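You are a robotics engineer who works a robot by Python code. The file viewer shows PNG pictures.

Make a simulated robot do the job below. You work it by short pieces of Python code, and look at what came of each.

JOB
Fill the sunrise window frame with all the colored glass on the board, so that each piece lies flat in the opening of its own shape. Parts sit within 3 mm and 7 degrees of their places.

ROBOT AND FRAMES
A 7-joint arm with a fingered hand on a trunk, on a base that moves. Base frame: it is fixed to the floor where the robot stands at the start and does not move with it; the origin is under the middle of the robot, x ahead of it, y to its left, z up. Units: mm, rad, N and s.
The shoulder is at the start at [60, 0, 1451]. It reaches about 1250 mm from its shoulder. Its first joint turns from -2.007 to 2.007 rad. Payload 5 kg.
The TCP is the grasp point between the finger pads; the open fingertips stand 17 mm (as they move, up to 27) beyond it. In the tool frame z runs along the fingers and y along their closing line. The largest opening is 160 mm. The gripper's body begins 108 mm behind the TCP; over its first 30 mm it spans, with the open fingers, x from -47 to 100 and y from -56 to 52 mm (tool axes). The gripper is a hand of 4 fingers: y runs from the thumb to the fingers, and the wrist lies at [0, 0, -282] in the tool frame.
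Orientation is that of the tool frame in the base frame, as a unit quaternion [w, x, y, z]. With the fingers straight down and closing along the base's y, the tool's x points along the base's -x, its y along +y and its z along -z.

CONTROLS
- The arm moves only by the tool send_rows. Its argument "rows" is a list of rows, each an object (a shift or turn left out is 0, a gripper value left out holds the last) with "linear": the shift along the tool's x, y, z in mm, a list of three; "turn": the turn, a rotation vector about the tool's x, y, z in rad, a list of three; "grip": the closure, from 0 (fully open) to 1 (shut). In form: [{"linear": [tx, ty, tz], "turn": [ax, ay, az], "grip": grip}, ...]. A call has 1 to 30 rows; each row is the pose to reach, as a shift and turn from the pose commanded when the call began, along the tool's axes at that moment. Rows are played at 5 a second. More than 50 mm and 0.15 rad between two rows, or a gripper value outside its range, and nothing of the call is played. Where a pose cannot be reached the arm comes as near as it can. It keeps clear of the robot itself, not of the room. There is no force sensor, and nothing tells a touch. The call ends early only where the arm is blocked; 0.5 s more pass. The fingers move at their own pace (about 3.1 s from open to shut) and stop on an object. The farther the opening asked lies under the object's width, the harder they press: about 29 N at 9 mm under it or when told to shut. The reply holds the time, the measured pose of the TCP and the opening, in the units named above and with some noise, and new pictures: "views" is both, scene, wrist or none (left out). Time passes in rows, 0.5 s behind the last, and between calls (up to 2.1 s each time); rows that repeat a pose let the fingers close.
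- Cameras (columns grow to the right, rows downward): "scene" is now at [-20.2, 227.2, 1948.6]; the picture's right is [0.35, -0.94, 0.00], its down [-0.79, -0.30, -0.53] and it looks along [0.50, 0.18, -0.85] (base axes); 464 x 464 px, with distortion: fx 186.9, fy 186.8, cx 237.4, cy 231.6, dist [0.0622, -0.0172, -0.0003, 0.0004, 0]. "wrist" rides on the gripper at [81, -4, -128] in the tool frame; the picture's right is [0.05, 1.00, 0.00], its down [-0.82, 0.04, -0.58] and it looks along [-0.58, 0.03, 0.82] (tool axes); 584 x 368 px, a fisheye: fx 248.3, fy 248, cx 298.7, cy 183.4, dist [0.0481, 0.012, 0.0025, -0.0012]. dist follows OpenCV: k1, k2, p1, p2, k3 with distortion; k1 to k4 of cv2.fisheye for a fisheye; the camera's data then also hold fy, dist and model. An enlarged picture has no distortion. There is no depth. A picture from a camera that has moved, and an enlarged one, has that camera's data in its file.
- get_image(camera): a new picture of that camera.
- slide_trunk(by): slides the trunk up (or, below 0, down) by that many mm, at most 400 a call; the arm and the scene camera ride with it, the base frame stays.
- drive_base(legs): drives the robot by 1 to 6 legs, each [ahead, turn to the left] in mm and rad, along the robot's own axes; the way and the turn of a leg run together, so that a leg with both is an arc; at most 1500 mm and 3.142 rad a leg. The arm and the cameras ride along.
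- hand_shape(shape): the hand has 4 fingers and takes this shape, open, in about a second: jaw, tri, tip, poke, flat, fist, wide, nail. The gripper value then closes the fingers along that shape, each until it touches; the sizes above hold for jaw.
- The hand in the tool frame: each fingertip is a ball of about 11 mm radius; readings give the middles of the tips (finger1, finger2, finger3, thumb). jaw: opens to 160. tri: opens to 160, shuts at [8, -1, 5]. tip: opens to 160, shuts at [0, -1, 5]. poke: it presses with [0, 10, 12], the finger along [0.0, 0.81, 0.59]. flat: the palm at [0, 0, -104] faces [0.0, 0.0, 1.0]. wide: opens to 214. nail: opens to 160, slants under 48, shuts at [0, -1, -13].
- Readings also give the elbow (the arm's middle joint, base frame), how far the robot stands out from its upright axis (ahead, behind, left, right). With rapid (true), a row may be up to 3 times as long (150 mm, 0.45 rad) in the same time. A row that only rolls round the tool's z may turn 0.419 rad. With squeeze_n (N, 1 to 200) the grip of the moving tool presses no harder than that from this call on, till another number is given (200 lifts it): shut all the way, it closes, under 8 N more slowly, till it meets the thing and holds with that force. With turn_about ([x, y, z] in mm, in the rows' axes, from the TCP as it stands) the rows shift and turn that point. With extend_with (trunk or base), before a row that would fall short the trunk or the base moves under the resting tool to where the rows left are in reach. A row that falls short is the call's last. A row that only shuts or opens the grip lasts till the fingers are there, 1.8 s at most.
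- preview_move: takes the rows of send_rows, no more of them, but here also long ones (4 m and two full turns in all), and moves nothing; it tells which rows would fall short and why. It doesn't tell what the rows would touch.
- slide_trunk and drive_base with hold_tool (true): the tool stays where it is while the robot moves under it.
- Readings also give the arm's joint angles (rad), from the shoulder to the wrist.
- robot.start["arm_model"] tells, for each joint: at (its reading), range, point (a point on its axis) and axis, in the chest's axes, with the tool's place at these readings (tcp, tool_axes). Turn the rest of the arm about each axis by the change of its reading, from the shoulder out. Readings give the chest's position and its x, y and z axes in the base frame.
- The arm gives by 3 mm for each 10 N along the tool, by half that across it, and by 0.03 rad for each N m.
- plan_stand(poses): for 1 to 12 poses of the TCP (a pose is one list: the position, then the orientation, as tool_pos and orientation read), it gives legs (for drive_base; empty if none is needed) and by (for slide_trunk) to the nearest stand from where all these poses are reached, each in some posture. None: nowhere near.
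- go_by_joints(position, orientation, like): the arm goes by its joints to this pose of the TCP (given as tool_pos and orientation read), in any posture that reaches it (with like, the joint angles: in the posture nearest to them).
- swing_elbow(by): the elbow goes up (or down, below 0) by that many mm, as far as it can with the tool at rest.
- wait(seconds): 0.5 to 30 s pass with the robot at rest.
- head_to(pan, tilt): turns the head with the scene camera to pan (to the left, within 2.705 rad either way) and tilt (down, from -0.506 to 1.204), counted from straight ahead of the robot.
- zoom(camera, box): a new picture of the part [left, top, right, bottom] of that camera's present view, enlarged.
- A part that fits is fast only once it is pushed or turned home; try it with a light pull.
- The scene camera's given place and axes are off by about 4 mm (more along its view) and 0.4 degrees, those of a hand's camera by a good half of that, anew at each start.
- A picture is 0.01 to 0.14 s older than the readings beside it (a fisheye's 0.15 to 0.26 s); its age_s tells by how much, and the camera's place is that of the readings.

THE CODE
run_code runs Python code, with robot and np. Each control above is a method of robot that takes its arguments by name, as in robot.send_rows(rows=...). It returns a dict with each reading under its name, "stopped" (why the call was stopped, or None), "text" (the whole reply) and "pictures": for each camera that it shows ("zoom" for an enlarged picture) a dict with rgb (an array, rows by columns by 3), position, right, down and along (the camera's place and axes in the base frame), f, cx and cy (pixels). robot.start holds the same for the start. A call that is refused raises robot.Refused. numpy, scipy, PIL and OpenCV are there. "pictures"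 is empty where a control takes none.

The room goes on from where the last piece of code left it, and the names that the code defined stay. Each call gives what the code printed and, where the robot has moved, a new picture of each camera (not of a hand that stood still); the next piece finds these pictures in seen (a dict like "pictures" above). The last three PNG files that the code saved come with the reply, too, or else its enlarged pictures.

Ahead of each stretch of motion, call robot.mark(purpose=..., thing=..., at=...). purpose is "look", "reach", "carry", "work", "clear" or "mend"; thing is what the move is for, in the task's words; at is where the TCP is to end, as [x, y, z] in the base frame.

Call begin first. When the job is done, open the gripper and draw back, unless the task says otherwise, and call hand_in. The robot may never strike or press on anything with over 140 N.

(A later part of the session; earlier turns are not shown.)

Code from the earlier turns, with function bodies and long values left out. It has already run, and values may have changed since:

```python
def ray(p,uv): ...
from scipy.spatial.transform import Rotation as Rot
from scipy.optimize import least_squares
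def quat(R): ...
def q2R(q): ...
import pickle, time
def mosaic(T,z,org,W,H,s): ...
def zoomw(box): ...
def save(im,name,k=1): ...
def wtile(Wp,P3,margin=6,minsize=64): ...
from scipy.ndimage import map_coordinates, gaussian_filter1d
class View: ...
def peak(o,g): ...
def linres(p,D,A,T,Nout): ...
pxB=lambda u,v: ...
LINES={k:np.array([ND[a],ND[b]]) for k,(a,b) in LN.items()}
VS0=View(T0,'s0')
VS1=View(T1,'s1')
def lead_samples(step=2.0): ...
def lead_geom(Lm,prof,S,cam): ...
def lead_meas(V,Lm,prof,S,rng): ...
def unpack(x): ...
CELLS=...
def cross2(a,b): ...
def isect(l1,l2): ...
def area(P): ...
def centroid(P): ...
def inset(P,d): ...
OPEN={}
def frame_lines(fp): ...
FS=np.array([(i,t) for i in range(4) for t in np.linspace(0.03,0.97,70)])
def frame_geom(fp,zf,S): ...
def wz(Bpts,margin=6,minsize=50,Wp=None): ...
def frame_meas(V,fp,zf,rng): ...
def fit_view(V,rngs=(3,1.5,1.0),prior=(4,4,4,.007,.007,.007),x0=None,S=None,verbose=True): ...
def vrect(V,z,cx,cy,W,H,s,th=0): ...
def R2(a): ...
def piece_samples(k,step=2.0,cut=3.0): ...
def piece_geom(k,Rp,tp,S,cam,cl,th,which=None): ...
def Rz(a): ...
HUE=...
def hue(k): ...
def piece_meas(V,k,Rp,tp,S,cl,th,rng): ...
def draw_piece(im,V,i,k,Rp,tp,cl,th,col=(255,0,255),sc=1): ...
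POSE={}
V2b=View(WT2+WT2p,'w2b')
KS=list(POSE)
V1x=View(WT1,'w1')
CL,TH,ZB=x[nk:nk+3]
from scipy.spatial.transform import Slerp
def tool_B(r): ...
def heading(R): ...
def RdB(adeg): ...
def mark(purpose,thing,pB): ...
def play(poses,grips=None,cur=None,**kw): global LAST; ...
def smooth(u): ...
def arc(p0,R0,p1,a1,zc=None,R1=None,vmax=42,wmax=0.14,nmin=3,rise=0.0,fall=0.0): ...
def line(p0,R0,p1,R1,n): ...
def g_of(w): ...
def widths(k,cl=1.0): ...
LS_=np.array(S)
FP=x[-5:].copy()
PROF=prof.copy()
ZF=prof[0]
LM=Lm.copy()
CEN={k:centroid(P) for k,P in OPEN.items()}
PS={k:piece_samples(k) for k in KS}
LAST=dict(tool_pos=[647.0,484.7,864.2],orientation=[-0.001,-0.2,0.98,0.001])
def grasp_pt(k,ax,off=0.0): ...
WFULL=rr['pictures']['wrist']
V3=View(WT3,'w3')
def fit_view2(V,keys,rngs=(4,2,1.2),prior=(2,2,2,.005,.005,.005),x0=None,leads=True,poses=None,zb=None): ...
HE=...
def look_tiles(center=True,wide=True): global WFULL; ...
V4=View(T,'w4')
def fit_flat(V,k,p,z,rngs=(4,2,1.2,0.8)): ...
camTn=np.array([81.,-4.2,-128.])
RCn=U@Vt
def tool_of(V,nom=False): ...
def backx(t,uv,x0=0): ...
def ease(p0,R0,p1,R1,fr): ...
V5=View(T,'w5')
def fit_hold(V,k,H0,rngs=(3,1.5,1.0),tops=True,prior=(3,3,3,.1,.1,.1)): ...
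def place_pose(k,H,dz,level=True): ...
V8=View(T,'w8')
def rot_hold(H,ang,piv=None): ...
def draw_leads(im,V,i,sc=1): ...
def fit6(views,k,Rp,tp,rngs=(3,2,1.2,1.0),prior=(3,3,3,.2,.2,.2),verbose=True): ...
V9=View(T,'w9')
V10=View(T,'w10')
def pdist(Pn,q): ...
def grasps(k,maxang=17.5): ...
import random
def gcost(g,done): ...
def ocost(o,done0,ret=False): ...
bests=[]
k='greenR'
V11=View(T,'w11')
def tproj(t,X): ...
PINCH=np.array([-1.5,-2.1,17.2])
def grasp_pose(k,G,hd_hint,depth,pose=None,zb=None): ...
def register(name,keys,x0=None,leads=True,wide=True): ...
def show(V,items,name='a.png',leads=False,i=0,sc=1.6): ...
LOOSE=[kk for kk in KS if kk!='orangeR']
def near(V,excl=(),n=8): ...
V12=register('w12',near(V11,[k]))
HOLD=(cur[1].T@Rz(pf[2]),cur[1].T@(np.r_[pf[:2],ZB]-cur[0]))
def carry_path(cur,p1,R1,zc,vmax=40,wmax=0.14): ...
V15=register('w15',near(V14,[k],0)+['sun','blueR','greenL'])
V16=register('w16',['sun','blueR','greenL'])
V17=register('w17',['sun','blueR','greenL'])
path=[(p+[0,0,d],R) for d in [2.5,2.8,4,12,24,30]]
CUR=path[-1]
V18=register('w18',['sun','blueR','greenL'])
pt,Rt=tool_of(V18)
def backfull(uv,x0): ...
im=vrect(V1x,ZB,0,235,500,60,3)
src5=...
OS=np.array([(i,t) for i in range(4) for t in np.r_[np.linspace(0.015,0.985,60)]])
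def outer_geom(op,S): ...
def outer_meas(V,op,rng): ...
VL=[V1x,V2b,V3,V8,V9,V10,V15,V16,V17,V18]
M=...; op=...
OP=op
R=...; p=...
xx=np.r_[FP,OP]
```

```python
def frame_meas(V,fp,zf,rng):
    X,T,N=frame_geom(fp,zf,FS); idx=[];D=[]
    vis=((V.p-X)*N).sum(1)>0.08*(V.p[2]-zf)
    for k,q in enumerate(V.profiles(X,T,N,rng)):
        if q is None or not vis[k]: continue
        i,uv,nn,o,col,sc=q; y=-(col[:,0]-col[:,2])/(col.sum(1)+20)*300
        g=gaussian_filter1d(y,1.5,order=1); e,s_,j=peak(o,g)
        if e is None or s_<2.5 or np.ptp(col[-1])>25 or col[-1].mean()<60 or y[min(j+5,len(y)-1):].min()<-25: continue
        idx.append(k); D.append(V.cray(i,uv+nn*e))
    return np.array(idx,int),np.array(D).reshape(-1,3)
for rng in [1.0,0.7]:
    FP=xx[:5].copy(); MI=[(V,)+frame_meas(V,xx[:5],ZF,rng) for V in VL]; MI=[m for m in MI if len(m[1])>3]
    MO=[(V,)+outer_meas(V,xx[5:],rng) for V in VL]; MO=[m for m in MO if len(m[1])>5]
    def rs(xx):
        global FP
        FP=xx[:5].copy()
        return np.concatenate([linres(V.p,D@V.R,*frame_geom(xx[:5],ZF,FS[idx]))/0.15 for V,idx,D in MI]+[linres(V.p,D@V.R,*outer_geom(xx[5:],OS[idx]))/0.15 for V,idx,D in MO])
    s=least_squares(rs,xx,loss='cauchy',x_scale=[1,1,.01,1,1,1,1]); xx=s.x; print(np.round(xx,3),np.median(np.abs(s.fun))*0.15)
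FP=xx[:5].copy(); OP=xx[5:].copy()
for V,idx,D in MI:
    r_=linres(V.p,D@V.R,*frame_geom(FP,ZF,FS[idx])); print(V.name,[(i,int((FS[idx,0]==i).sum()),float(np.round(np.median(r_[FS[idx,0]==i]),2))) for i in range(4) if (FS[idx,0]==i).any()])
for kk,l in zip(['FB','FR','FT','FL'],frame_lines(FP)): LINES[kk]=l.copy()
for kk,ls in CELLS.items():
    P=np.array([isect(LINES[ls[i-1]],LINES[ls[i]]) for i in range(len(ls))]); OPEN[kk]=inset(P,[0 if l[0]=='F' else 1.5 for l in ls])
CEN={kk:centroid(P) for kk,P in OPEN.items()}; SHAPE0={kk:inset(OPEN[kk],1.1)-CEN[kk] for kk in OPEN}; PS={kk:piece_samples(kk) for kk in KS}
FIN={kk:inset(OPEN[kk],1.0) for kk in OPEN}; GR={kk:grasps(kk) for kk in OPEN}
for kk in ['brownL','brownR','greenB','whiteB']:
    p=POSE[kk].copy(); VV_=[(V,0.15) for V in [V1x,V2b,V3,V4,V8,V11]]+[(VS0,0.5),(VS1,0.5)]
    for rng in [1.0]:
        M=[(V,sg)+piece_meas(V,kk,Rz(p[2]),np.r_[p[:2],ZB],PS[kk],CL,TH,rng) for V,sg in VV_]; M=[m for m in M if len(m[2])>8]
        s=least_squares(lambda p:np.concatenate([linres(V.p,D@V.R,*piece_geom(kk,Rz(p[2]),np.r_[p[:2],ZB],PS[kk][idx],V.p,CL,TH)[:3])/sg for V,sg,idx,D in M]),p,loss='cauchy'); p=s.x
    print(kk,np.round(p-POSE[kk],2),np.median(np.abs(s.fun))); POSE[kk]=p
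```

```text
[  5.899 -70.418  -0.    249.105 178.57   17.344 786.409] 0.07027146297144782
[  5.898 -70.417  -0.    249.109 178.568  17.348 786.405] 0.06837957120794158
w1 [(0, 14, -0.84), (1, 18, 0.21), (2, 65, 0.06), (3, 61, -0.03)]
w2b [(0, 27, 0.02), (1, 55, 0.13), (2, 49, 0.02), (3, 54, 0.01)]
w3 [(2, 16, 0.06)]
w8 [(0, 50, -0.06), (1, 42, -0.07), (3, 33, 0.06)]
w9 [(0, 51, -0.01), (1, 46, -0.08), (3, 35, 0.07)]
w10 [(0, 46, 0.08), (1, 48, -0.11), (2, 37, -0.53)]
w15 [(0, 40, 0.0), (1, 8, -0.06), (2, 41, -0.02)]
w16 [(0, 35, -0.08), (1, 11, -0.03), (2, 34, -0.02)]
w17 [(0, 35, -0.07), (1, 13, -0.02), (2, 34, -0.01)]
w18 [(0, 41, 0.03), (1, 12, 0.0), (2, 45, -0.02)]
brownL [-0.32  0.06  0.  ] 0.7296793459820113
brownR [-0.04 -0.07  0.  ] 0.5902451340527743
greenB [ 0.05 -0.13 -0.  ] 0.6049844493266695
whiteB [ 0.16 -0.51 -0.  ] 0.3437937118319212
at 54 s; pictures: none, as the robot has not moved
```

```python
src6=r'''
def hemi(r,n=5):
    P=[[0,0,r]]
    for a in np.linspace(0,np.pi/2,n+1)[1:]:
        m=max(6,int(2*np.pi*r*np.sin(a)/2.5)); b=np.arange(m)*2*np.pi/m
        P+=np.c_[r*np.sin(a)*np.cos(b),r*np.sin(a)*np.sin(b),np.full(m,r*np.cos(a))].tolist()
    return np.array(P)
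HM={r:hemi(r,6) for r in (10.5,12.4,14,15)}
def spare_yz(sq):
    a=np.radians(38.7)-0.0415*sq; return 33+143*np.sin(a),-124.8+143*np.cos(a)-0.3*sq*0
def hand_parts(w,sq):
    cf=np.array([-1.5,-2.1+w/2+10.5,6.8]); ct=np.array([-1.5,-2.1-w/2-12.4,4.8]); sy,sz=spare_yz(sq)
    nl=lambda c,s:np.array([[c[0]+x,c[1]+s*y,19.3] for x in np.arange(-6,6.1,1) for y in (-1,1,3)])
    return dict(finger=np.vstack([cf+HM[10.5],nl(cf,1),cf+[0,19,-20.5]+HM[14]]),thumb=np.vstack([ct+HM[12.4],nl(ct,-1),ct+[0,-14,-23]+HM[15]]),
        spare=np.vstack([np.array([x-1.5,sy,sz])+HM[10.5] for x in (-30,30)]))
def hand_spheres(w):
    S=[(-1.5,w/2+8.4,6.8,13),(-1.5,-w/2-14.5,4.8,14),(-1.5,w/2+27,-14,15),(-1.5,-w/2-28,-18,16),(-1.5,58+(w-30)/3,-53,17),(-1.5,-65-(w-30)/3,-52,18),(81,-4,-128,28),(0,0,-125,58),(-55,0,-140,25)]
    for x in (-31.5,28.5): S+=[(x,122,-13.5,11),(x,105,-35,16),(x,82,-64,17)]
    return np.array(S)
def card_clear(p,R,w):
    S=hand_spheres(w); X=p+S[:,:3]@R.T; n=np.array([0,-np.cos(.54),np.sin(.54)]); u=np.array([0,np.sin(.54),np.cos(.54)])
    d=X-[0,220.3,776]; dn=d@n; du=d@u; dx=np.maximum(0,np.abs(X[:,0])-213); dv=np.maximum(0,np.maximum(-du,du-305))
    return float((np.where((dx==0)&(dv==0),dn,np.sqrt(dn**2+dx**2+dv**2))-S[:,3]).min())
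def inpoly(P,Q,grow=0):
    E=np.roll(P,-1,0)-P; E=E/np.linalg.norm(E,axis=1,keepdims=True)
    return (cross2(E[None],Q[:,None]-P[None])>-grow).all(1)
def loose_poly(k): return (FIN[k]-CEN[k])@R2(POSE[k][2]).T+POSE[k][:2]
def base_height(Q):
    a=np.abs(Q-FP[:2]); W,H=FP[3]/2,FP[4]/2; z=np.full(len(Q),ZB)
    z[((a[:,0]<71)&(a[:,1]<H+30))|((a[:,1]<53)&(a[:,0]<W+30))]=784
    z[(a[:,0]<W+17.6)&(a[:,1]<H+17.6)]=786.8
    ins=(a[:,0]<W)&(a[:,1]<H); z[ins]=ZF
    if ins.any():
        q=Q[ins]; A=LM[:,0];E=LM[:,1]-LM[:,0]; t=np.clip(((q[:,None]-A)*E).sum(2)/(E*E).sum(1),0,1); d=np.linalg.norm(A+E*t[...,None]-q[:,None],axis=2).min(1)
        z[ins]=np.where(d<2.0,ZF+5.15-np.maximum(0,d-0.6),ZF)
    return z
def needs(p,R,states,polys):
    """how far the tool must rise from (p,R): per obstacle"""
    X=np.vstack([p+v@R.T for w,sq in states for v in hand_parts(w,sq).values()]); out={'base':float((base_height(X[:,:2])-X[:,2]).max())}
    for k2,(P,zt) in polys.items():
        m=inpoly(P,X[:,:2],1.0)
        if m.any() and (zt-X[m,2]).max()>-1: out[k2]=float((zt-X[m,2]).max())
    return out
def tiltR(R,t): return R@Rot.from_rotvec([-t,0,0]).as_matrix()
def grasp_pose2(k,G,hint,depth,tilt,pose=None,zb=None):
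    p,R,hd,wo=grasp_pose(k,G,hint,depth,pose,zb); c=p+R@PINCH-[0,0,-depth*0]; piv=np.array([-1.5,-2.1,7.5]); c=p+R@piv; R=tiltR(R,tilt)
    return c-R@piv,R,hd,wo
'''
exec(src6)
print(spare_yz(0),spare_yz(5),spare_yz(8))
PLACED=['orangeR','greenR']; DEPTH=8.8; TILT=0.02
OPT={}
for kk in LOOSE:
    OPT[kk]=[]
    for gi,G in enumerate(GR[kk]):
        for fl in (0,180):
            hp=G['ax']+fl; sq=5 if area(FIN[kk])>1500 else 4
            p,R,hd1,wo=grasp_pose2(kk,G,hp,DEPTH,TILT,np.r_[CEN[kk],0],ZF)
            npl=needs(p,R,[(wo-4,sq),(wo+4,0)],{k2:(FIN[k2],ZF+TH) for k2 in FIN if k2!=kk})
            nll=needs(p,R,[(wo-4,sq),(wo+4,0)],{k2:(loose_poly(k2),ZB+TH) for k2 in LOOSE if k2!=kk})
            p,R,hd0,wo=grasp_pose2(kk,G,hp+np.degrees(POSE[kk][2]),DEPTH,TILT)
            npk=needs(p,R,[(wo-4,sq),(wo+4,0),(wo+10,0)],{k2:(loose_poly(k2),ZB+TH) for k2 in LOOSE if k2!=kk}); npk2=needs(p,R,[(wo-4,sq)],{k2:(FIN[k2],ZF+TH) for k2 in FIN})
            cc=card_clear(p,R,wo+10)
            OPT[kk].append(dict(gi=gi,hp=hp,hk=hd0%360,npl=npl,nll=nll,npk=npk,npk2=npk2,cc=cc,sq=sq))
            f=lambda d:{a:round(b,1) for a,b in d.items() if b>0}
            print(kk,G['edges'],'al',round(G['al']),'place',round(hp),'pick',round(hd0%360),'card',round(min(cc,99)),'pick:',f(npk),{a:b for a,b in f(npk2).items() if a!='base'},'place:',f(npl),{a:b for a,b in f(nll).items() if a!='base'})
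```

```text
3.1, 'whiteM': 10.5} {}
brownL ('FB', 'SL') al 3 place 273 pick 312 card 36 pick: {} {} place: {'base': 4.2, 'greenL': 5.9, 'whiteM': 11.5} {}
brownR ('n3', 'FR') al 11 place 169 pick 154 card -23 pick: {} {} place: {'base': 5.4, 'sun': 2.6, 'whiteM': 2.6, 'brownL': 2.9, 'greenB': 10.2} {}
brownR ('n3', 'FR') al 11 place 349 pick 334 card 16 pick: {} {} place: {'base': 3.9, 'greenR': 0.4, 'greenB': 11.7} {}
brownR ('FB', 'SL') al 3 place 93 pick 78 card -62 pick: {} {} place: {'base': 5.3, 'blueR': 2.9, 'orangeR': 2.9, 'greenR': 10.3} {}
brownR ('FB', 'SL') al 3 place 273 pick 258 card -2 pick: {} {} place: {'base': 4.0, 'greenR': 11.6} {}
whiteB ('FL', 'n1') al 13 place 13 pick 314 card 89 pick: {} {} place: {'base': 5.4, 'greenL': 3.0, 'whiteM': 0.0, 'brownL': 10.3, 'greenB': 0.0} {}
whiteB ('FL', 'n1') al 13 place 193 pick 135 card 99 pick: {} {} place: {'base': 4.0, 'greenL': 5.9, 'brownL': 11.7} {}
whiteB ('FB', 'SL') al 3 place 93 pick 34 card 31 pick: {} {} place: {'base': 5.2, 'greenL': 10.5} {}
whiteB ('FB', 'SL') al 3 place 273 pick 214 card 94 pick: {} {} place: {'base': 4.2, 'greenL': 11.5} {}
whiteM ('SL', 'H') al 3 place 93 pick 314 card 98 pick: {} {} place: {'base': 3.3, 'tealL': 1.6, 'purpleT': 2.6, 'blueT': 2.9, 'sun': 10.4, 'brownL': 3.4, 'greenB': 11.6} {}
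whiteM ('SL', 'H') al 3 place 273 pick 134 card 78 pick: {} {} place: {'base': 1.6, 'sun': 11.6, 'brownL': 0.5, 'greenB': 10.4} {}
purpleL ('FL', 'g0') al 4 place 176 pick 63 card 2 pick: {'brownR': 2.9} {} place: {'base': 3.9, 'pinkL': 11.8, 'orangeL': 0.6} {}
purpleL ('FL', 'g0') al 4 place 356 pick 244 card 59 pick: {} {'blueL': 6.9, 'tealL': 4.0} place: {'base': 5.5, 'pinkL': 10.2, 'redT': 2.9, 'whiteM': 2.9} {}
purpleL ('H', 'r1o') al 15 place 76 pick 323 card 73 pick: {'base': 0.6} {'purpleT': 6.5} place: {'blueL': 10.2, 'greenL': 11.8} {}
purpleL ('H', 'r1o') al 15 place 256 pick 143 card 23 pick: {} {} place: {'blueL': 11.8, 'greenL': 10.2, 'whiteB': 1.6} {}
tealL ('d1', 'r2o') al 13 place 43 pick 252 card 99 pick: {} {} place: {'base': 4.1, 'blueL': 11.6, 'purpleT': 10.4} {}
tealL ('d1', 'r2o') al 13 place 223 pick 71 card 99 pick: {} {} place: {'base': 5.3, 'purpleL': 1.6, 'blueL': 10.4, 'purpleT': 11.6, 'greenL': 2.9} {}
tealL ('d1', 'FT') al 17 place 73 pick 281 card 99 pick: {} {} place: {'base': 4.1, 'blueL': 11.6} {}
tealL ('d1', 'FT') al 17 place 253 pick 102 card 99 pick: {} {} place: {'base': 5.3, 'purpleL': 2.6, 'blueL': 10.4, 'greenL': 2.9} {}
greenB ('FB', 'SL') al 3 place 93 pick 274 card 80 pick: {'base': 0.6} {'tealR': 6.9, 'purpleR': 5.4} place: {'base': 5.3, 'redT': 2.9, 'orangeR': 2.9, 'whiteM': 10.4} {}
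greenB ('FB', 'SL') al 3 place 273 pick 94 card 20 pick: {'base': 1.2, 'purpleT': 2.9} {} place: {'base': 4.1, 'whiteM': 11.6} {}
redT ('r2i', 'r3i') al 17 place 14 pick 217 card 99 pick: {'greenL': 0.0} {} place: {'orangeL': 11.5, 'pinkT': 10.5} {}
redT ('r2i', 'r3i') al 17 place 194 pick 36 card 99 pick: {} {} place: {'purpleL': 0.0, 'orangeL': 10.5, 'pinkT': 11.5} {}
redT ('s2', 'g2') al 5 place 98 pick 301 card 99 pick: {} {} place: {'purpleT': 10.5, 'sun': 11.5} {}
redT ('s2', 'g2') al 5 place 278 pick 121 card 99 pick: {} {} place: {'purpleT': 11.5, 'sun': 10.5, 'brownL': 0.0, 'greenB': 0.0} {}
orangeL ('r1i', 'r2i') al 16 place 46 pick 333 card 99 pick: {} {} place: {'tealR': 0.0, 'pinkL': 11.5, 'redT': 10.5} {}
orangeL ('r1i', 'r2i') al 16 place 226 pick 152 card 99 pick: {} {} place: {'purpleT': 3.4, 'pinkL': 10.5, 'redT': 11.5, 'whiteB': 0.0} {}
orangeL ('s1', 'g1') al 5 place 130 pick 57 card 99 pick: {'whiteM': 0.0} {} place: {'base': 2.7, 'blueL': 10.4, 'tealL': 10.4, 'sun': 11.6} {}
orangeL ('s1', 'g1') al 5 place 310 pick 237 card 99 pick: {} {} place: {'base': 3.8, 'blueL': 5.9, 'tealL': 11.6, 'sun': 10.4, 'greenR': 0.0, 'greenB': 0.0} {}
purpleR ('d2', 'r5o') al 8 place 125 pick 360 card 99 pick: {'base': 0.3} {'purpleL': 6.9, 'blueL': 6.5, 'tealL': 5.4} place: {'base': 5.2, 'tealR': 10.5, 'blueR': 11.5} {}
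purpleR ('d2', 'r5o') al 8 place 305 pick 180 card 99 pick: {} {} place: {'base': 4.0, 'tealR': 11.5, 'blueR': 10.5} {}
greenL ('SL', 'H') al 3 place 93 pick 194 card 99 pick: {'sun': 2.9} {} place: {'base': 3.9, 'purpleL': 10.4, 'blueL': 2.9, 'tealL': 2.9, 'whiteB': 11.6, 'brownL': 11.5} {}
greenL ('SL', 'H') al 3 place 273 pick 14 card 99 pick: {} {} place: {'base': 2.6, 'purpleL': 11.6, 'whiteB': 10.4, 'brownL': 10.4} {}
blueT ('r3o', 'r4o') al 11 place 166 pick 310 card 99 pick: {} {} place: {'tealL': 0.0, 'purpleT': 10.4, 'tealR': 11.6} {}
blueT ('r3o', 'r4o') al 11 place 346 pick 131 card 99 pick: {} {} place: {'purpleT': 11.6, 'tealR': 10.4} {}
blueT ('g3', 'FT') al 1 place 89 pick 234 card 99 pick: {} {} place: {'base': 4.1, 'pinkT': 11.6, 'orangeR': 11.6} {}
blueT ('g3', 'FT') al 1 place 269 pick 54 card 99 pick: {} {} place: {'base': 5.3, 'pinkT': 10.4, 'orangeR': 5.2, 'whiteM': 0.0, 'greenR': 0.0} {}
blueL ('r1o', 'd1') al 2 place 59 pick 122 card 99 pick: {} {} place: {'purpleL': 11.4, 'tealL': 10.6} {}
blueL ('r1o', 'd1') al 2 place 239 pick 302 card 99 pick: {} {} place: {'purpleL': 10.6, 'tealL': 11.4, 'greenL': 0.0} {}
sun ('H', 's3') al 7 place 83 pick 109 card 99 pick: {} {} place: {'base': 2.7, 'redT': 3.2, 'pinkT': 10.4, 'whiteM': 11.6} {}
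sun ('H', 's3') al 7 place 263 pick 289 card 99 pick: {} {} place: {'base': 3.8, 'redT': 5.9, 'pinkT': 11.6, 'whiteM': 10.4, 'brownL': 1.6} {}
sun ('H', 's2') al 7 place 97 pick 122 card 99 pick: {'base': 0.3} {'blueR': 6.9} place: {'base': 1.8, 'redT': 10.4, 'pinkT': 0.7, 'whiteM': 11.6} {}
sun ('H', 's2') al 7 place 277 pick 302 card 99 pick: {} {} place: {'base': 2.5, 'redT': 11.6, 'pinkT': 3.2, 'whiteM': 10.4, 'greenB': 1.6} {}
pinkL ('g0', 's0') al 3 place 169 pick 223 card 99 pick: {'base': 0.9} {} place: {'purpleL': 10.4, 'sun': 11.6, 'whiteM': 3.3} {}
pinkL ('g0', 's0') al 3 place 349 pick 43 card 99 pick: {} {'purpleL': 4.0} place: {'purpleL': 11.6, 'sun': 10.4, 'greenB': 0.0} {}
pinkL ('H', 'r1i') al 14 place 76 pick 130 card 99 pick: {'purpleR': 0.0} {} place: {'orangeL': 10.5, 'greenL': 11.5} {}
pinkL ('H', 'r1i') al 14 place 256 pick 309 card 99 pick: {} {} place: {'orangeL': 11.5, 'greenL': 10.5} {}
tealR ('r4o', 'd2') al 11 place 143 pick 247 card 99 pick: {} {} place: {'base': 4.1, 'blueT': 10.4, 'purpleR': 11.6} {}
tealR ('r4o', 'd2') al 11 place 323 pick 67 card 99 pick: {} {} place: {'base': 5.3, 'blueT': 11.6, 'purpleR': 10.4} {}
blueR ('r5o', 'H') al 13 place 103 pick 75 card 99 pick: {'greenL': 0.0} {} place: {'purpleR': 10.3, 'greenR': 11.7} {}
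blueR ('r5o', 'H') al 13 place 283 pick 255 card 99 pick: {'greenL': 3.6} {} place: {'purpleR': 11.7, 'greenR': 10.3} {}
blueR ('g5', 'FR') al 0 place 180 pick 152 card 99 pick: {'sun': 0.0} {} place: {'base': 5.3, 'redT': 0.0, 'orangeR': 0.5, 'redR': 10.4, 'whiteM': 0.0} {}
blueR ('g5', 'FR') al 0 place 360 pick 332 card 99 pick: {} {} place: {'base': 4.1, 'orangeR': 5.9, 'redR': 11.6} {}
pinkT ('r3i', 'r4i') al 12 place 165 pick 98 card 99 pick: {'pinkL': 10.3} {} place: {'redT': 10.6, 'orangeR': 11.4} {}
pinkT ('r3i', 'r4i') al 12 place 345 pick 279 card 99 pick: {'pinkL': 11.5} {} place: {'redT': 11.4, 'orangeR': 10.6} {}
pinkT ('s3', 'g3') al 6 place 82 pick 16 card 99 pick: {} {'greenL': 4.0, 'whiteB': 2.6} place: {'blueT': 10.5, 'sun': 11.5} {}
pinkT ('s3', 'g3') al 6 place 262 pick 196 card 99 pick: {} {} place: {'blueT': 11.5, 'sun': 10.5, 'brownL': 0.0, 'greenB': 0.0} {}
purpleT ('r2o', 'r3o') al 16 place 13 pick 154 card -28 pick: {} {} place: {'tealL': 11.7, 'blueT': 10.3, 'tealR': 2.9, 'purpleR': 1.6} {}
purpleT ('r2o', 'r3o') al 16 place 193 pick 333 card 12 pick: {} {} place: {'purpleL': 2.9, 'blueL': 2.9, 'tealL': 10.3, 'blueT': 11.7} {}
purpleT ('g2', 'FT') al 2 place 92 pick 232 card 7 pick: {'greenB': 2.9} {} place: {'base': 4.1, 'orangeL': 0.4, 'redT': 11.6} {}
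purpleT ('g2', 'FT') al 2 place 272 pick 52 card -56 pick: {} {} place: {'base': 5.3, 'redT': 10.4, 'greenL': 2.9, 'whiteM': 2.9} {}
at 54 s; pictures: none, as the robot has not moved
```

```python
HLO,HHI=-95,285
def opt_cost(kk,o,done,loose):
    G=GR[kk][o['gi']]; d=max([o['npl']['base'],0]+[v for a,v in o['npl'].items() if a in done]+[v for a,v in o['nll'].items() if a in loose])
    nb=sum(1 for a,v in o['npl'].items() if a in done and v>8)
    c=(1.0+0.1*nb if d>8 else 0.06*max(0,d-3))+0.0015*G['al']**2*(1.4 if area(FIN[kk])>2000 else 1)+0.05*abs(G['off'])+0.05*max(0,7-G['m'])
    pk=max([o['npk']['base']-0.5,0]+[v for a,v in o['npk'].items() if a in loose]+[v for a,v in o['npk2'].items() if a in done])
    c+=0.5*pk+(4 if o['cc']<8 else 0.25 if o['cc']<14 else 0)
    return c,d
VAR={}
for kk in OPT:
    L=[]
    for oi,o in enumerate(OPT[kk]):
        for a in (o['hk']-360,o['hk']):
            for b in (o['hp']-360,o['hp']):
                if HLO<=a<=HHI and HLO<=b<=HHI and abs(a-b)<=200: L.append((oi,a,b))
    VAR[kk]=np.array(L)
def plan_cost(order,h0,ret=False):
    done=set(PLACED); loose=set(order); cost=np.zeros(1); hs=np.array([h0]); back=[]; ds=[]
    for kk in order:
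        loose.discard(kk); oc=[opt_cost(kk,o,done,loose) for o in OPT[kk]]; v=VAR[kk]
        own=np.array([oc[int(i)][0] for i in v[:,0]])+0.15*np.abs(v[:,1]-v[:,2])/90
        M=cost[:,None]+0.15*np.abs(hs[:,None]-v[None,:,1])/90; back.append(M.argmin(0)); cost=M.min(0)+own; hs=v[:,2]; done.add(kk); ds.append(oc)
    if not ret: return cost.min()
    j=int(cost.argmin()); out=[]
    for kk,bk,oc in zip(order[::-1],back[::-1],ds[::-1]):
        oi,a,b=VAR[kk][j]; o=OPT[kk][int(oi)]; out.append(dict(k=kk,gi=o['gi'],hk=float(a),hp=float(b),sq=o['sq'],drop=round(oc[int(oi)][1],1),c=round(oc[int(oi)][0],2),cc=round(o['cc']))); j=int(bk[j])
    return out[::-1]
t0=time.time(); bestall=None
o0=[kk for kk in bests[0][1] if kk in LOOSE]
for run in range(3):
    o=o0[:]; c=plan_cost(o,92); b=(c,o[:]); N=7000
    for it in range(N):
        Tm=0.25*(1-it/N)**2+0.005; o2=o[:]; o2.insert(random.randrange(len(o)),o2.pop(random.randrange(len(o)))); c2=plan_cost(o2,92)
        if c2<c or random.random()<np.exp((c-c2)/Tm):
            o,c=o2,c2
            if c<b[0]: b=(c,o[:])
    print(b[0],time.time()-t0)
    if bestall is None or b[0]<bestall[0]: bestall=b
PLAN=plan_cost(bestall[1],92,True)
for q in PLAN: print(q['k'],GR[q['k']][q['gi']]['edges'],'al',round(GR[q['k']][q['gi']]['al']),'pick',round(q['hk']),'place',round(q['hp']),'drop',q['drop'],'c',q['c'],'card',q['cc'])
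```

```text
19.16456560303786 17.871543407440186
19.40975424212247 35.3585901260376
19.30590438176038 52.52220702171326
pinkL ('g0', 's0') al 3 pick 43 place -11 drop 0 c 0.03 card 221
brownR ('n3', 'FR') al 11 pick -26 place -11 drop 3.9 c 0.33 card 16
pinkT ('s3', 'g3') al 6 pick 16 place 82 drop 0 c 0.21 card 312
orangeL ('s1', 'g1') al 5 pick 57 place 130 drop 2.7 c 0.08 card 132
blueT ('r3o', 'r4o') al 11 pick 131 place -14 drop 0 c 0.19 card 180
brownL ('FB', 'SL') al 3 pick -48 place -87 drop 4.2 c 0.08 card 36
greenB ('FB', 'SL') al 3 pick -86 place 93 drop 5.3 c 0.2 card 80
purpleR ('d2', 'r5o') al 8 pick 0 place 125 drop 5.2 c 0.22 card 178
sun ('H', 's2') al 7 pick 122 place 97 drop 1.8 c 0.22 card 210
blueR ('g5', 'FR') al 0 pick 152 place 180 drop 5.3 c 0.14 card 274
purpleL ('H', 'r1o') al 15 pick 143 place 256 drop 0 c 0.44 card 23
whiteB ('FB', 'SL') al 3 pick 214 place 273 drop 4.2 c 0.08 card 94
purpleT ('g2', 'FT') al 2 pick 232 place 92 drop 4.1 c 4.07 card 7
greenL ('SL', 'H') al 3 pick 14 place -87 drop 11.6 c 1.31 card 230
tealL ('d1', 'FT') al 17 pick -79 place 73 drop 4.1 c 0.49 card 174
tealR ('r4o', 'd2') al 11 pick 67 place -37 drop 11.6 c 1.38 card 313
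whiteM ('SL', 'H') al 3 pick -46 place 93 drop 11.6 c 1.21 card 98
blueL ('r1o', 'd1') al 2 pick 122 place 59 drop 11.4 c 1.21 card 274
redR ('r5i', 'H') al 13 pick -36 place 103 drop 11.5 c 1.72 card 9
redT ('s2', 'g2') al 5 pick 121 place 278 drop 11.5 c 1.24 card 125
at 54 s; pictures: none, as the robot has not moved
```

```python
HLO,HHI=-90,275
def opt_cost(kk,o,done,loose):
    G=GR[kk][o['gi']]; d=max([o['npl']['base'],0]+[v for a,v in o['npl'].items() if a in done]+[v for a,v in o['nll'].items() if a in loose])
    nb=sum(1 for a,v in o['npl'].items() if a in done and v>8)
    c=(1.5+0.1*nb if d>8 else 0.06*max(0,d-3))+0.0015*G['al']**2*(1.4 if area(FIN[kk])>2000 else 1)+0.05*abs(G['off'])+0.05*max(0,7-G['m'])
    pk=max([o['npk']['base']-0.5,0]+[v for a,v in o['npk'].items() if a in loose]+[v for a,v in o['npk2'].items() if a in done])
    c+=0.5*pk+(4 if o['cc']<6 else 0.25 if o['cc']<14 else 0)
    return c,d
for kk in OPT:
    L=[]
    for oi,o in enumerate(OPT[kk]):
        for a in (o['hk']-360,o['hk']):
            for b in (o['hp']-360,o['hp']):
                if HLO<=a<=HHI and HLO<=b<=HHI and abs(a-b)<=200: L.append((oi,a,b))
    VAR[kk]=np.array(L)
t0=time.time(); o0=bestall[1]; bestall=None
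for run in range(5):
    o=o0[:]; c=plan_cost(o,92); b=(c,o[:]); N=9000
    for it in range(N):
        Tm=0.3*(1-it/N)**2+0.005; o2=o[:]; o2.insert(random.randrange(len(o)),o2.pop(random.randrange(len(o)))); c2=plan_cost(o2,92)
        if c2<c or random.random()<np.exp((c-c2)/Tm):
            o,c=o2,c2
            if c<b[0]: b=(c,o[:])
    print(b[0],time.time()-t0)
    if bestall is None or b[0]<bestall[0]: bestall=b
PLAN=plan_cost(bestall[1],92,True)
for q in PLAN: print(q['k'],GR[q['k']][q['gi']]['edges'],'al',round(GR[q['k']][q['gi']]['al']),'pick',round(q['hk']),'place',round(q['hp']),'drop',q['drop'],'c',q['c'],'card',q['cc'])
```

```text
18.372635078038893 22.225892305374146
18.530720832179366 44.7400689125061
18.394350425751313 77.40914368629456
18.414852324155888 103.793616771698
18.39473200578414 131.31509065628052
pinkT ('s3', 'g3') al 6 pick 16 place 82 drop 0 c 0.21 card 312
pinkL ('g0', 's0') al 3 pick 43 place -11 drop 0 c 0.03 card 221
brownR ('n3', 'FR') al 11 pick -26 place -11 drop 3.9 c 0.33 card 16
brownL ('FB', 'SL') al 3 pick -48 place -87 drop 4.2 c 0.08 card 36
greenB ('FB', 'SL') al 3 pick -86 place 93 drop 5.3 c 0.2 card 80
orangeL ('s1', 'g1') al 5 pick 57 place 130 drop 2.7 c 0.08 card 132
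blueT ('r3o', 'r4o') al 11 pick 131 place -14 drop 0 c 0.19 card 180
purpleR ('d2', 'r5o') al 8 pick 0 place 125 drop 5.2 c 0.22 card 178
sun ('H', 's2') al 7 pick 122 place 97 drop 1.8 c 0.22 card 210
tealL ('d1', 'FT') al 17 pick 102 place 253 drop 5.3 c 0.56 card 120
blueR ('g5', 'FR') al 0 pick 152 place 180 drop 5.3 c 0.14 card 274
purpleL ('H', 'r1o') al 15 pick 143 place 256 drop 0 c 0.44 card 23
whiteB ('FB', 'SL') al 3 pick 214 place 273 drop 4.2 c 0.08 card 94
purpleT ('g2', 'FT') al 2 pick 232 place 92 drop 4.1 c 0.32 card 7
tealR ('r4o', 'd2') al 11 pick 67 place -37 drop 11.6 c 1.88 card 313
redR ('r5i', 'H') al 13 pick -36 place 103 drop 11.5 c 2.22 card 9
blueL ('r1o', 'd1') al 2 pick 122 place 59 drop 11.4 c 1.71 card 274
greenL ('SL', 'H') al 3 pick 14 place -87 drop 11.6 c 1.81 card 230
redT ('s2', 'g2') al 5 pick -59 place 98 drop 11.5 c 1.74 card 188
whiteM ('SL', 'H') al 3 pick 134 place 273 drop 11.6 c 1.71 card 78
at 54 s; pictures: none, as the robot has not moved
```

```python
src7=r'''
def calib(verbose=False):
    global DELTA,TOFF
    A=[];b=[];rv=[]
    for (p,R),pc,Rc,pn,Rn in HE:
        Rv=Rc.T@RCn; pv=pc-Rv@camTn; Rn_=Rn.T@RCn; pn_=pn-Rn_@camTn; pm=(p+pn_)/2
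        A.append(np.c_[R[:,:2],np.eye(3)]); b.append(pv-pm); rv.append(Rot.from_matrix(R.T@Rv).as_rotvec())
    A=np.vstack(A); b=np.concatenate(b); s=least_squares(lambda x:A@x-b,np.zeros(5),loss='soft_l1').x
    DELTA=np.r_[s[:2],0]; TOFF=s[2:]
    if verbose: print('delta',np.round(s,2),'rms',np.round((A@s-b).reshape(-1,3).std(0),2),'rot',np.round(np.mean(rv,0),4),np.round(np.std(rv,0),4))
BS=np.array([(i,t) for i in range(4) for t in np.linspace(0.02,0.98,90 if i%2==0 else 50)])
def board_geom(bp,S):
    X,T,N=frame_geom(bp,ZB,S); return X,T,-N
def board_meas(V,bp,rng):
    X,T,N=board_geom(bp,BS); idx=[];D=[]
    vis=(((V.p-X)*N).sum(1)<-3)&(np.linalg.norm((X-V.p)[:,:2],axis=1)<2.3*(V.p[2]-ZB))&~((BS[:,0]==2)&(np.abs(X[:,0])<225))&((X-V.p)@V.R[2]>30)
    ii=np.where(vis)[0]
    if len(ii)==0: return np.zeros(0,int),np.zeros((0,3))
    for m,q in zip(ii,V.profiles(X[ii],T[ii],N[ii],rng)):
        if q is None: continue
        i,uv,nn,o,col,sc=q; y=(col[:,0]-col[:,2])/np.sqrt(col.mean(1)+25)*11
        g=gaussian_filter1d(y,2.0,order=1); e,s_,j=peak(o,g)
        if e is None or s_<2.5: continue
        ci=col[max(j-8,0)]; co=col[min(j+8,len(o)-1)]
        if not(co[0]>co[1]>co[2] and co[0]-co[2]>30 and np.ptp(ci)<22 and ci.mean()>70): continue
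        idx.append(m); D.append(V.cray(i,uv+nn*e))
    return np.array(idx,int),np.array(D).reshape(-1,3)
def hidden(V,X,polys,zt):
    """samples whose line of sight passes through one of the prisms"""
    out=np.zeros(len(X),bool)
    for f in (0.05,0.35,0.7,1.0):
        t=f*(zt-X[:,2])/(V.p[2]-X[:,2]); Q=(X+(V.p-X)*t[:,None])[:,:2]
        for P in polys: out|=inpoly(P,Q,1.6)
    return out
def reg(name,target=None,use_target=False,wide=True,x0=None,T=None,verbose=True):
    V=View(T or look_tiles(wide=wide),name); Rn=V.R0.T@RCn
    c0=np.r_[Rn@DELTA+TOFF,0,0,0] if x0 is None else np.array(x0); c=c0.copy(); prior=np.array([1.5,1.5,1.2,.004,.004,.004]); V.set(c)
    keys=[kk for kk in LOOSE if (kk!=target or use_target) and np.linalg.norm(POSE[kk][:2]-V.p[:2])<360 and (np.r_[POSE[kk][:2],ZB]-V.p)@V.R[2]>50 and (kk==target or not kk.startswith('white'))]
    polys=[FIN[kk] for kk in PLACED]
    X,T_,N=lead_geom(LM,PROF,LS_,V.p); ok=((X-V.p)@V.R[2]>30)&(np.linalg.norm((X-V.p)[:,:2],axis=1)<300)
    if polys: ok&=~hidden(V,X,polys,ZF+TH)&~hidden(V,X+N*2,polys,ZF+TH)
    SL_=LS_[ok]; SL_=SL_[np.random.RandomState(0).permutation(len(SL_))[:450]]
    for rng in (4,2.2,1.3,0.9):
        V.set(c); M=[]
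        for kk in keys:
            p=POSE[kk]; a=(kk,Rz(p[2]),np.r_[p[:2],ZB]); idx,D=piece_meas(V,*a,PS[kk],CL,TH,rng)
            if len(idx)>8: M.append((kk,D,(lambda a=a,idx=idx:piece_geom(*a,PS[a[0]][idx],V.p,CL,TH)[:3]),0.2))
        if len(SL_):
            idx,D=lead_meas(V,LM,PROF,SL_,min(rng,2.5))
            if len(idx)>5: M.append(('leads',D,(lambda idx=idx:lead_geom(LM,PROF,SL_[idx],V.p)),0.15))
        idx,D=outer_meas(V,OP,rng)
        if len(idx)>5: M.append(('frame',D,(lambda idx=idx:outer_geom(OP,OS[idx])),0.2))
        idx,D=board_meas(V,BP,rng)
        if len(idx)>5: M.append(('board',D,(lambda idx=idx:board_geom(BP,BS[idx])),0.3))
        G_=[(n,D,f(),sg) for n,D,f,sg in M]
        def rs(c,split=False):
            V.set(c); R=[linres(V.p,D@V.R,*g)/sg for n,D,g,sg in G_]
            return R if split else np.concatenate(R+[(c-c0)/prior])
        s=least_squares(rs,c,loss='cauchy' if rng<3 else 'soft_l1',x_scale=prior,f_scale=2 if rng>2 else 1); c=s.x
    R=rs(c,True); V.set(c); V.q=[(m[0],len(r),float(np.round(np.median(np.abs(r))*m[3],2))) for m,r in zip(G_,R)]
    if verbose: print(name,'dc',np.round(c[:3]-c0[:3],1),np.round(c[3:],3),' '.join('%s:%d/%.2f'%q for q in V.q))
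    V.bad=[q[0] for q in V.q if q[2]>0.55 and q[1]>25]
    if x0 is None and T is None: HE.append((tool_B(LAST),V.p.copy(),V.R.copy(),V.p0,V.R0))
    return V
def go(poses,grips=None,cur=None,**kw):
    """poses and cur in the camera-derived tool frame"""
    global CUR
    tr=lambda q:(np.array(q[0])-q[1]@DELTA,q[1])
    cur=CUR if cur is None else cur
    import io,contextlib
    with contextlib.redirect_stdout(io.StringIO()): r=play([tr(q) for q in poses],grips,cur=tr(cur),**kw)
    CUR=poses[-1]
    print('t',r['t'],'rows',len(poses),'open',r['opening'],'spare',r['fingertips'][0][1:],'j',r['joint angles'],('STOPPED '+str(r['stopped'])) if r['stopped'] else '')
    if r['stopped'] or 'short' in r['text']: print(r['text'])
    return r
def sweep(cur,p1,R1,zc,vmax=44,wmax=0.145,tail=(0.62,0.3,0.1,0.02,0.0),lead=2,via=None):
    """rise, sweep over at height zc while turning, sink softly onto p1"""
    p0,R0=cur; a0=heading2(R0); a1=heading2(R1)
    t0=Rot.from_matrix(RdB(a0).T@R0).as_rotvec(); t1=Rot.from_matrix(RdB(a1).T@R1).as_rotvec()
    mid=(p0+p1)[:2]/2 if via is None else np.array(via); bez=lambda f:(1-f)**2*p0[:2]+2*f*(1-f)*mid+f*f*p1[:2]
    for n in range(4,40):
        u=(np.arange(1,n+1)-0.5)/n; v=np.minimum(np.sin(np.minimum(u*n/2.8,1)*np.pi/2)**2,np.sin(np.minimum((1-u)*n/3.6,1)*np.pi/2)**2); s=np.cumsum(v)/v.sum()
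        Q=np.array([bez(f) for f in np.r_[0,s]])
        if np.linalg.norm(np.diff(Q,axis=0),axis=1).max()<=vmax and np.diff(np.r_[0,s]).max()*abs(np.radians(a1-a0))<=wmax: break
    s=np.r_[[0]*lead,s,[1]*(len(tail)-3)]; N=len(s); up=[0.12,0.4,0.72,0.92] if lead else [0.4,0.8]; out=[]
    for i,f in enumerate(s):
        z=p0[2]+(zc-p0[2])*(up[i] if i<len(up) else 1); j=i-(N-len(tail))
        if j>=0: z=p1[2]+(z-p1[2])*tail[j]
        out.append((np.r_[bez(f),z],RdB(a0+(a1-a0)*f)@Rot.from_rotvec(t0+(t1-t0)*f).as_matrix()))
    return out
'''
exec(src7)
calib(True)
bp=np.array([6.,-2,0,897,434.]); VB=[V1x,V3,V4,V5,V11,V12,V15,V18]
for rng in [8,3,1.2]:
    M=[(V,)+board_meas(V,bp,rng) for V in VB]; M=[m for m in M if len(m[1])>5]
    s=least_squares(lambda bp:np.concatenate([linres(V.p,D@V.R,*board_geom(bp,BS[idx]))/0.3 for V,idx,D in M]),bp,loss='soft_l1',x_scale=[1,1,.003,1,1]); bp=s.x; print(np.round(bp,3),np.median(np.abs(s.fun))*0.3)
for V,idx,D in M:
    r_=linres(V.p,D@V.R,*board_geom(bp,BS[idx])); print(V.name,[(i,int((BS[idx,0]==i).sum()),float(np.round(np.median(r_[BS[idx,0]==i]),2))) for i in range(4) if (BS[idx,0]==i).any()])
BP=bp
V=reg('test',T=V18.tiles); print(tool_of(V)[0]-tool_of(V18)[0])
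```

```text
delta [ 2.    1.53  2.24  2.48 -0.97] rms [0.66 0.8  0.71] rot [-0.0015  0.0023 -0.002 ] [0.0022 0.0022 0.0028]
[ 5.99900e+00 -5.55000e-01 -0.00000e+00  9.02620e+02  4.30921e+02] 0.1935776508562981
[ 5.99800e+00 -4.90000e-01 -0.00000e+00  9.02624e+02  4.31005e+02] 0.20261732586498485
[ 5.99800e+00 -5.38000e-01 -0.00000e+00  9.02624e+02  4.31005e+02] 0.1956599563147279
w1 [(0, 63, 0.14), (1, 49, 0.18), (2, 10, 0.28), (3, 49, -0.02)]
w3 [(1, 23, -0.05), (2, 17, -0.21)]
w4 [(1, 31, 0.04), (2, 18, -0.44)]
w5 [(1, 22, -0.25), (2, 17, -0.76)]
w11 [(1, 27, -0.13), (2, 11, 0.7)]
w12 [(1, 14, -0.28), (2, 6, 0.77)]
w15 [(0, 16, -0.49)]
w18 [(0, 18, -0.47)]
test dc [ 0.7 -2.6  0.3] [ 0.002 -0.002  0.   ] greenB:40/0.07 greenL:107/0.08 sun:70/0.07 blueR:65/0.08 leads:204/0.05 frame:100/0.07 board:19/0.44
[ 0.00913353 -0.04353785  0.07378876]
at 54 s; pictures: none, as the robot has not moved
```

```python
src8=r'''
def unwrap(R,hint):
    a=np.degrees(np.arctan2(R[1,1],R[0,1])); return a+360*np.round((hint-a)/360)
_HINT=[0,0]
def sweep2(cur,p1,R1,h1,zc,**kw):
    global heading2
    hs=iter([unwrap(cur[1],HD),unwrap(R1,h1)]); heading2=lambda R:next(hs)
    return sweep(cur,p1,R1,zc,**kw)
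def cname(k):
    c=[h_ for h_ in HUE if k.startswith(h_)][0]; return ('yellow' if c=='sun' else c)+' glass piece'
def terrain(excl=None):
    d={k2:(FIN[k2],ZF+TH) for k2 in PLACED if k2!=excl}; d.update({k2:(loose_poly(k2),ZB+TH) for k2 in LOOSE if k2!=excl}); return d
def gp(q): return grasp_pose2(q['k'],GR[q['k']][q['gi']],q['hk'],q.get('depth',DEPTH),q.get('tilt',TILT))
def do_reach(q,release=None,via=None,margin=10,hover=21,dry=False,purpose='reach'):
    global HD,WCMD
    k=q['k']; pG,Rg,hd,wo=gp(q); w=wo+margin; pH=pG+[0,0,hover]; cur=CUR; pre=[]; gr=[]
    if release is not None:
        pre=[(CUR[0]+[0,0,q_],CUR[1]) for q_ in (0.,)]; WCMD=release; gr=[g_of(release)]
    if abs(w-WCMD)<3.5: w=WCMD if w<=WCMD+1 else WCMD+3.6
    low=CUR[0][2]<818
    path=sweep2(cur,pH,Rg,hd,max(833,CUR[0][2]) ,via=via,lead=2 if low else 0)
    gr+=[g_of(WCMD if (low and i<2) else w) for i in range(len(path))]; path=pre+path
    cc=min(card_clear(p,R,max(w,WCMD)) for p,R in path+[(pG,Rg)]); nd=needs(pG,Rg,[(w,0),(wo-3,2)],terrain(k))
    print('reach',k,'rows',len(path),'hd',round(hd),'w',round(w,1),'card',round(cc,1),{a:round(b,1) for a,b in nd.items() if b>-0.5})
    assert cc>4
    if dry: return path
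    mark(purpose,cname(k),pG)
    for i in range(0,len(path),30): go(path[i:i+30],gr[i:i+30],squeeze_n=200)
    HD=hd; WCMD=w
def do_grasp(q,purpose='reach'):
    global HOLD,VG,VH
    k=q['k']; VH=V=reg('h_'+k,k); pf,fr,e=fit_flat(V,k,POSE[k],ZB); d=pf-POSE[k]
    print('piece moved',np.round(d[:2],1),round(np.degrees(d[2]),1),'seen',round(fr,2),'res',round(e,2))
    show(V,[(k,Rz(pf[2]),np.r_[pf[:2],ZB])],'hover.png',sc=1)
    assert fr>0.45 and e<0.35 and np.linalg.norm(d[:2])<4 and abs(d[2])<0.1 and not V.bad,'look first'
    POSE[k]=pf; cur=tool_of(V); print('hover err',np.round(cur[0]-CUR[0],1)); pG,Rg,hd,wo=gp(q)
    path=[(np.r_[(cur[0]+(pG-cur[0])*f)[:2],cur[0][2]+(pG-cur[0])[2]*fz],Slerp([0,1],Rot.from_matrix([cur[1],Rg]))(f).as_matrix()) for f,fz in [(.6,.25),(1,.6),(1,.88),(1,1)]]+[(pG,Rg)]*2
    go(path,[None]*4+[1.0,1.0],cur=cur,squeeze_n=q['sq'])
    VG=V=reg('g_'+k,k); pt,Rt=tool_of(V); pf,fr,e=fit_flat(V,k,POSE[k],ZB); d=pf-POSE[k]
    tips=LAST['fingertips']; gap=tips[1][1]-tips[3][1]-22.9
    print('grasp err',np.round(pt-pG,1),'depth',round(DEPTH-(pt-pG)[2],1),'gap',round(gap,1),'of',round(wo,1),'piece moved',np.round(d[:2],1),round(np.degrees(d[2]),1),'seen',round(fr,2),'res',round(e,2))
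    POSE[k]=pf; HOLD=(Rt.T@Rz(pf[2]),Rt.T@(np.r_[pf[:2],ZB]-pt)); show(V,[(k,Rz(pf[2]),np.r_[pf[:2],ZB])],'grasp.png',sc=1)
    assert wo-7<gap<wo+2 and fr>0.35 and e<0.35,'look at the grip'
    q['gap']=gap
def target(q,H,dz=0):
    p,R=place_pose(q['k'],H,dz,level=False); return p,R
def floor_gap(q,H):
    p,R=target(q,H); nd=needs(p,R,[(q['gap'],q['sq']),(q['gap']+8,0)],terrain(q['k'])); return max(0,max(nd.values())),nd
def do_carry(q,via=None):
    global HD,HOLD1,VC
    k=q['k']; d,nd=floor_gap(q,HOLD); pP,RP=target(q,HOLD,max(10.5,d+4.5)); cur=tool_of(VG)
    path=sweep2(cur,pP,RP,q['hp'],834,via=via,tail=(0.72,0.42,0.18,0.05,0.01,0.0))
    cc=min(card_clear(p,R,q['gap']) for p,R in path); print('carry',k,'rows',len(path),'card',round(cc,1),{a:round(b,1) for a,b in nd.items() if b>0}); assert cc>4
    mark('carry',cname(k),target(q,HOLD,d)[0]); LOOSE.remove(k)
    for i in range(0,len(path),30): go(path[i:i+30],cur=cur if i==0 else None)
    HD=unwrap(RP,q['hp']); check_hold(q,'c_')
def check_hold(q,tag):
    global HOLD1,VC,OFF
    k=q['k']; VC=V=reg(tag+k); pt,Rt=tool_of(V); HOLD1=fit_hold(V,k,HOLD,prior=(1,1,0.15,.015,.05,.05))
    if HOLD1 is None: show(V,[],'set.png',leads=True); raise AssertionError('piece not seen in the hand')
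    # judge by the piece's middle height, which the picture fixes best
    Rp=Rt@HOLD1[0]; tp=pt+Rt@HOLD1[1]; OFF=(tp-np.r_[CEN[k],ZF],Rot.from_matrix(Rp).as_rotvec())
    P=FIN[k]-CEN[k]; Xc=np.c_[P,0*P[:,0]]@Rp.T+tp; over=max(pdist(OPEN[k],x[:2]) for x in Xc)
    print('tool err',np.round(pt-CUR[0],1),'| piece off',np.round(OFF[0],2),'rot',np.round(OFF[1],3),'worst corner',round(over,2),'low',round(Xc[:,2].min()-ZF,1))
    show(V,[(k,Rp,tp)],tag+'.png',leads=True,sc=1.5)
def do_set(q,dz=None):
    k=q['k']; d,nd=floor_gap(q,HOLD1); dz=d+0.3 if dz is None else dz; cur=tool_of(VC); pP,RP=target(q,HOLD1,dz)
    path=[(np.r_[(cur[0]+(pP-cur[0])*f)[:2],cur[0][2]+(pP-cur[0])[2]*fz],Slerp([0,1],Rot.from_matrix([cur[1],RP]))(f).as_matrix()) for f,fz in [(.7,.15),(1,.4),(1,.7),(1,.92),(1,1)]]
    print('set',k,'dz',round(dz,1)); go(path,cur=cur); check_hold(q,'s_')
'''
exec(src8)
HD=92.5; WCMD=30; CUR=tool_of(V18); PI=0
q=PLAN[0]; do_reach(q); do_grasp(q)
```

```text
reach pinkT rows 15 hd 16 w 38.3 card 201.6 {}
t 57.1 rows 15 open 36.5 spare [123.8, -14.2] j [-0.463, 0.927, 0.0, 2.218, 1.182, -0.003, 0.564] 
h_pinkT dc [-2.2 -0.7 -0.8] [-0.003  0.001  0.   ] blueL:75/0.12 pinkL:52/0.27 leads:210/0.04 frame:14/0.25 board:17/0.39
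piece moved [-0.3 -0. ] 0.1 seen 1.0 res 0.12
hover err [-2.2  1.2  1.2]
t 60.7 rows 6 open 22.1 spare [106.7, -0.8] j [-0.323, 0.984, 0.143, 2.204, 1.197, -0.127, 0.492] 
g_pinkT dc [-0.4 -1.8 -0.8] [-0.004  0.001  0.002] blueL:54/0.09 pinkL:52/0.22 leads:137/0.05 frame:7/0.12 board:14/0.27
grasp err [-0.9  0.1  0.8] depth 8.0 gap 24.4 of 28.3 piece moved [ 0.3 -1. ] 1.0 seen 0.82 res 0.1
at 61 s; pictures: scene, wrist, hover.png, grasp.png
```

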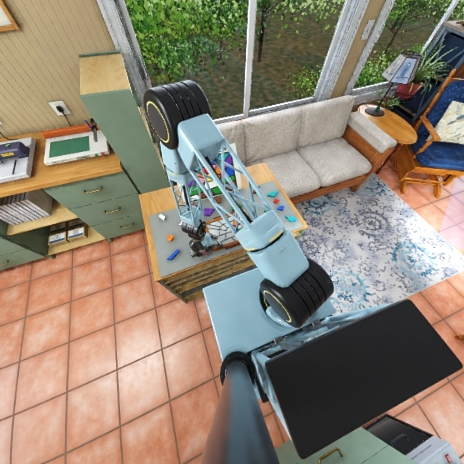

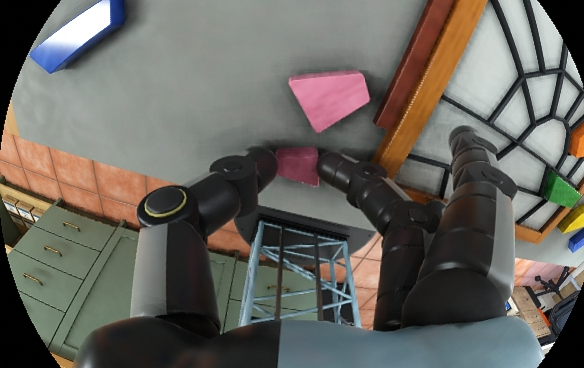

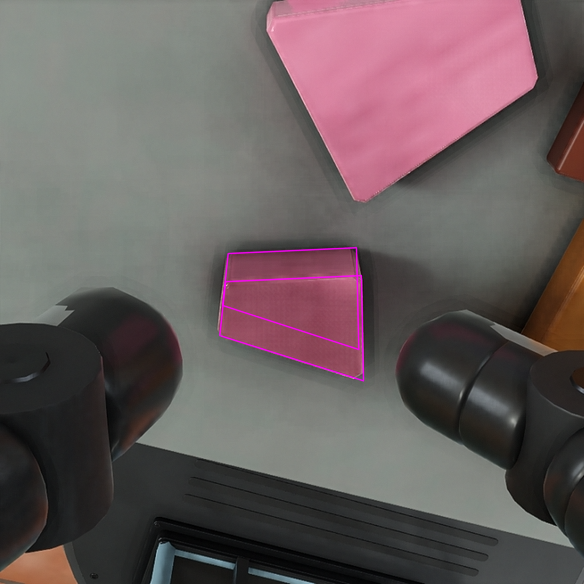

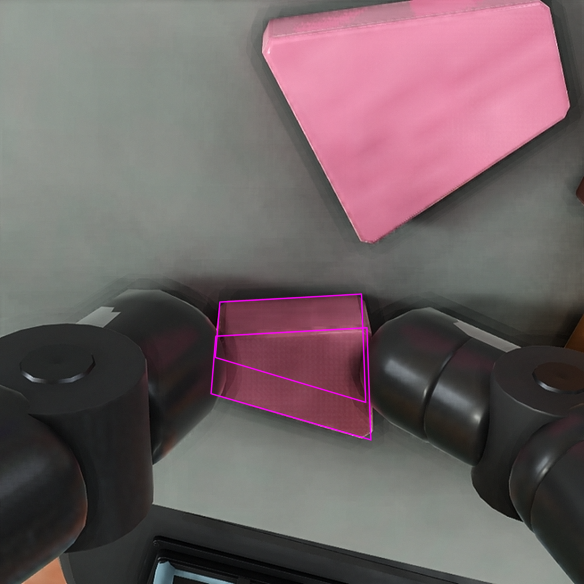

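```python
do_carry(q)
```

```text
carry pinkT rows 17 card 124.9 {}
t 64.5 rows 17 open 22.1 spare [106.7, -0.8] j [-0.024, 0.986, -0.065, 2.009, 0.52, 0.161, -0.387] 
c_pinkT dc [-2.2 -0.3 -0.9] [-0.    -0.002  0.   ] brownR:39/0.09 purpleL:35/0.02 greenB:31/0.17 greenL:53/0.09 sun:69/0.13 leads:190/0.04 frame:120/0.11 board:9/0.77
hold: d [ 0.358 -0.069 -0.025 -0.045 -0.001 -0.025] sd [0.255 1.003 0.156 0.141 0.049 0.07 ] 20 / 34 res 0.114
tool err [ 0.3  1.3 -0.9] | piece off [-0.15  1.96  9.58] rot [0.038 0.002 0.027] worst corner 1.35 low 8.9
at 65 s; pictures: scene, wrist, c_.png
```

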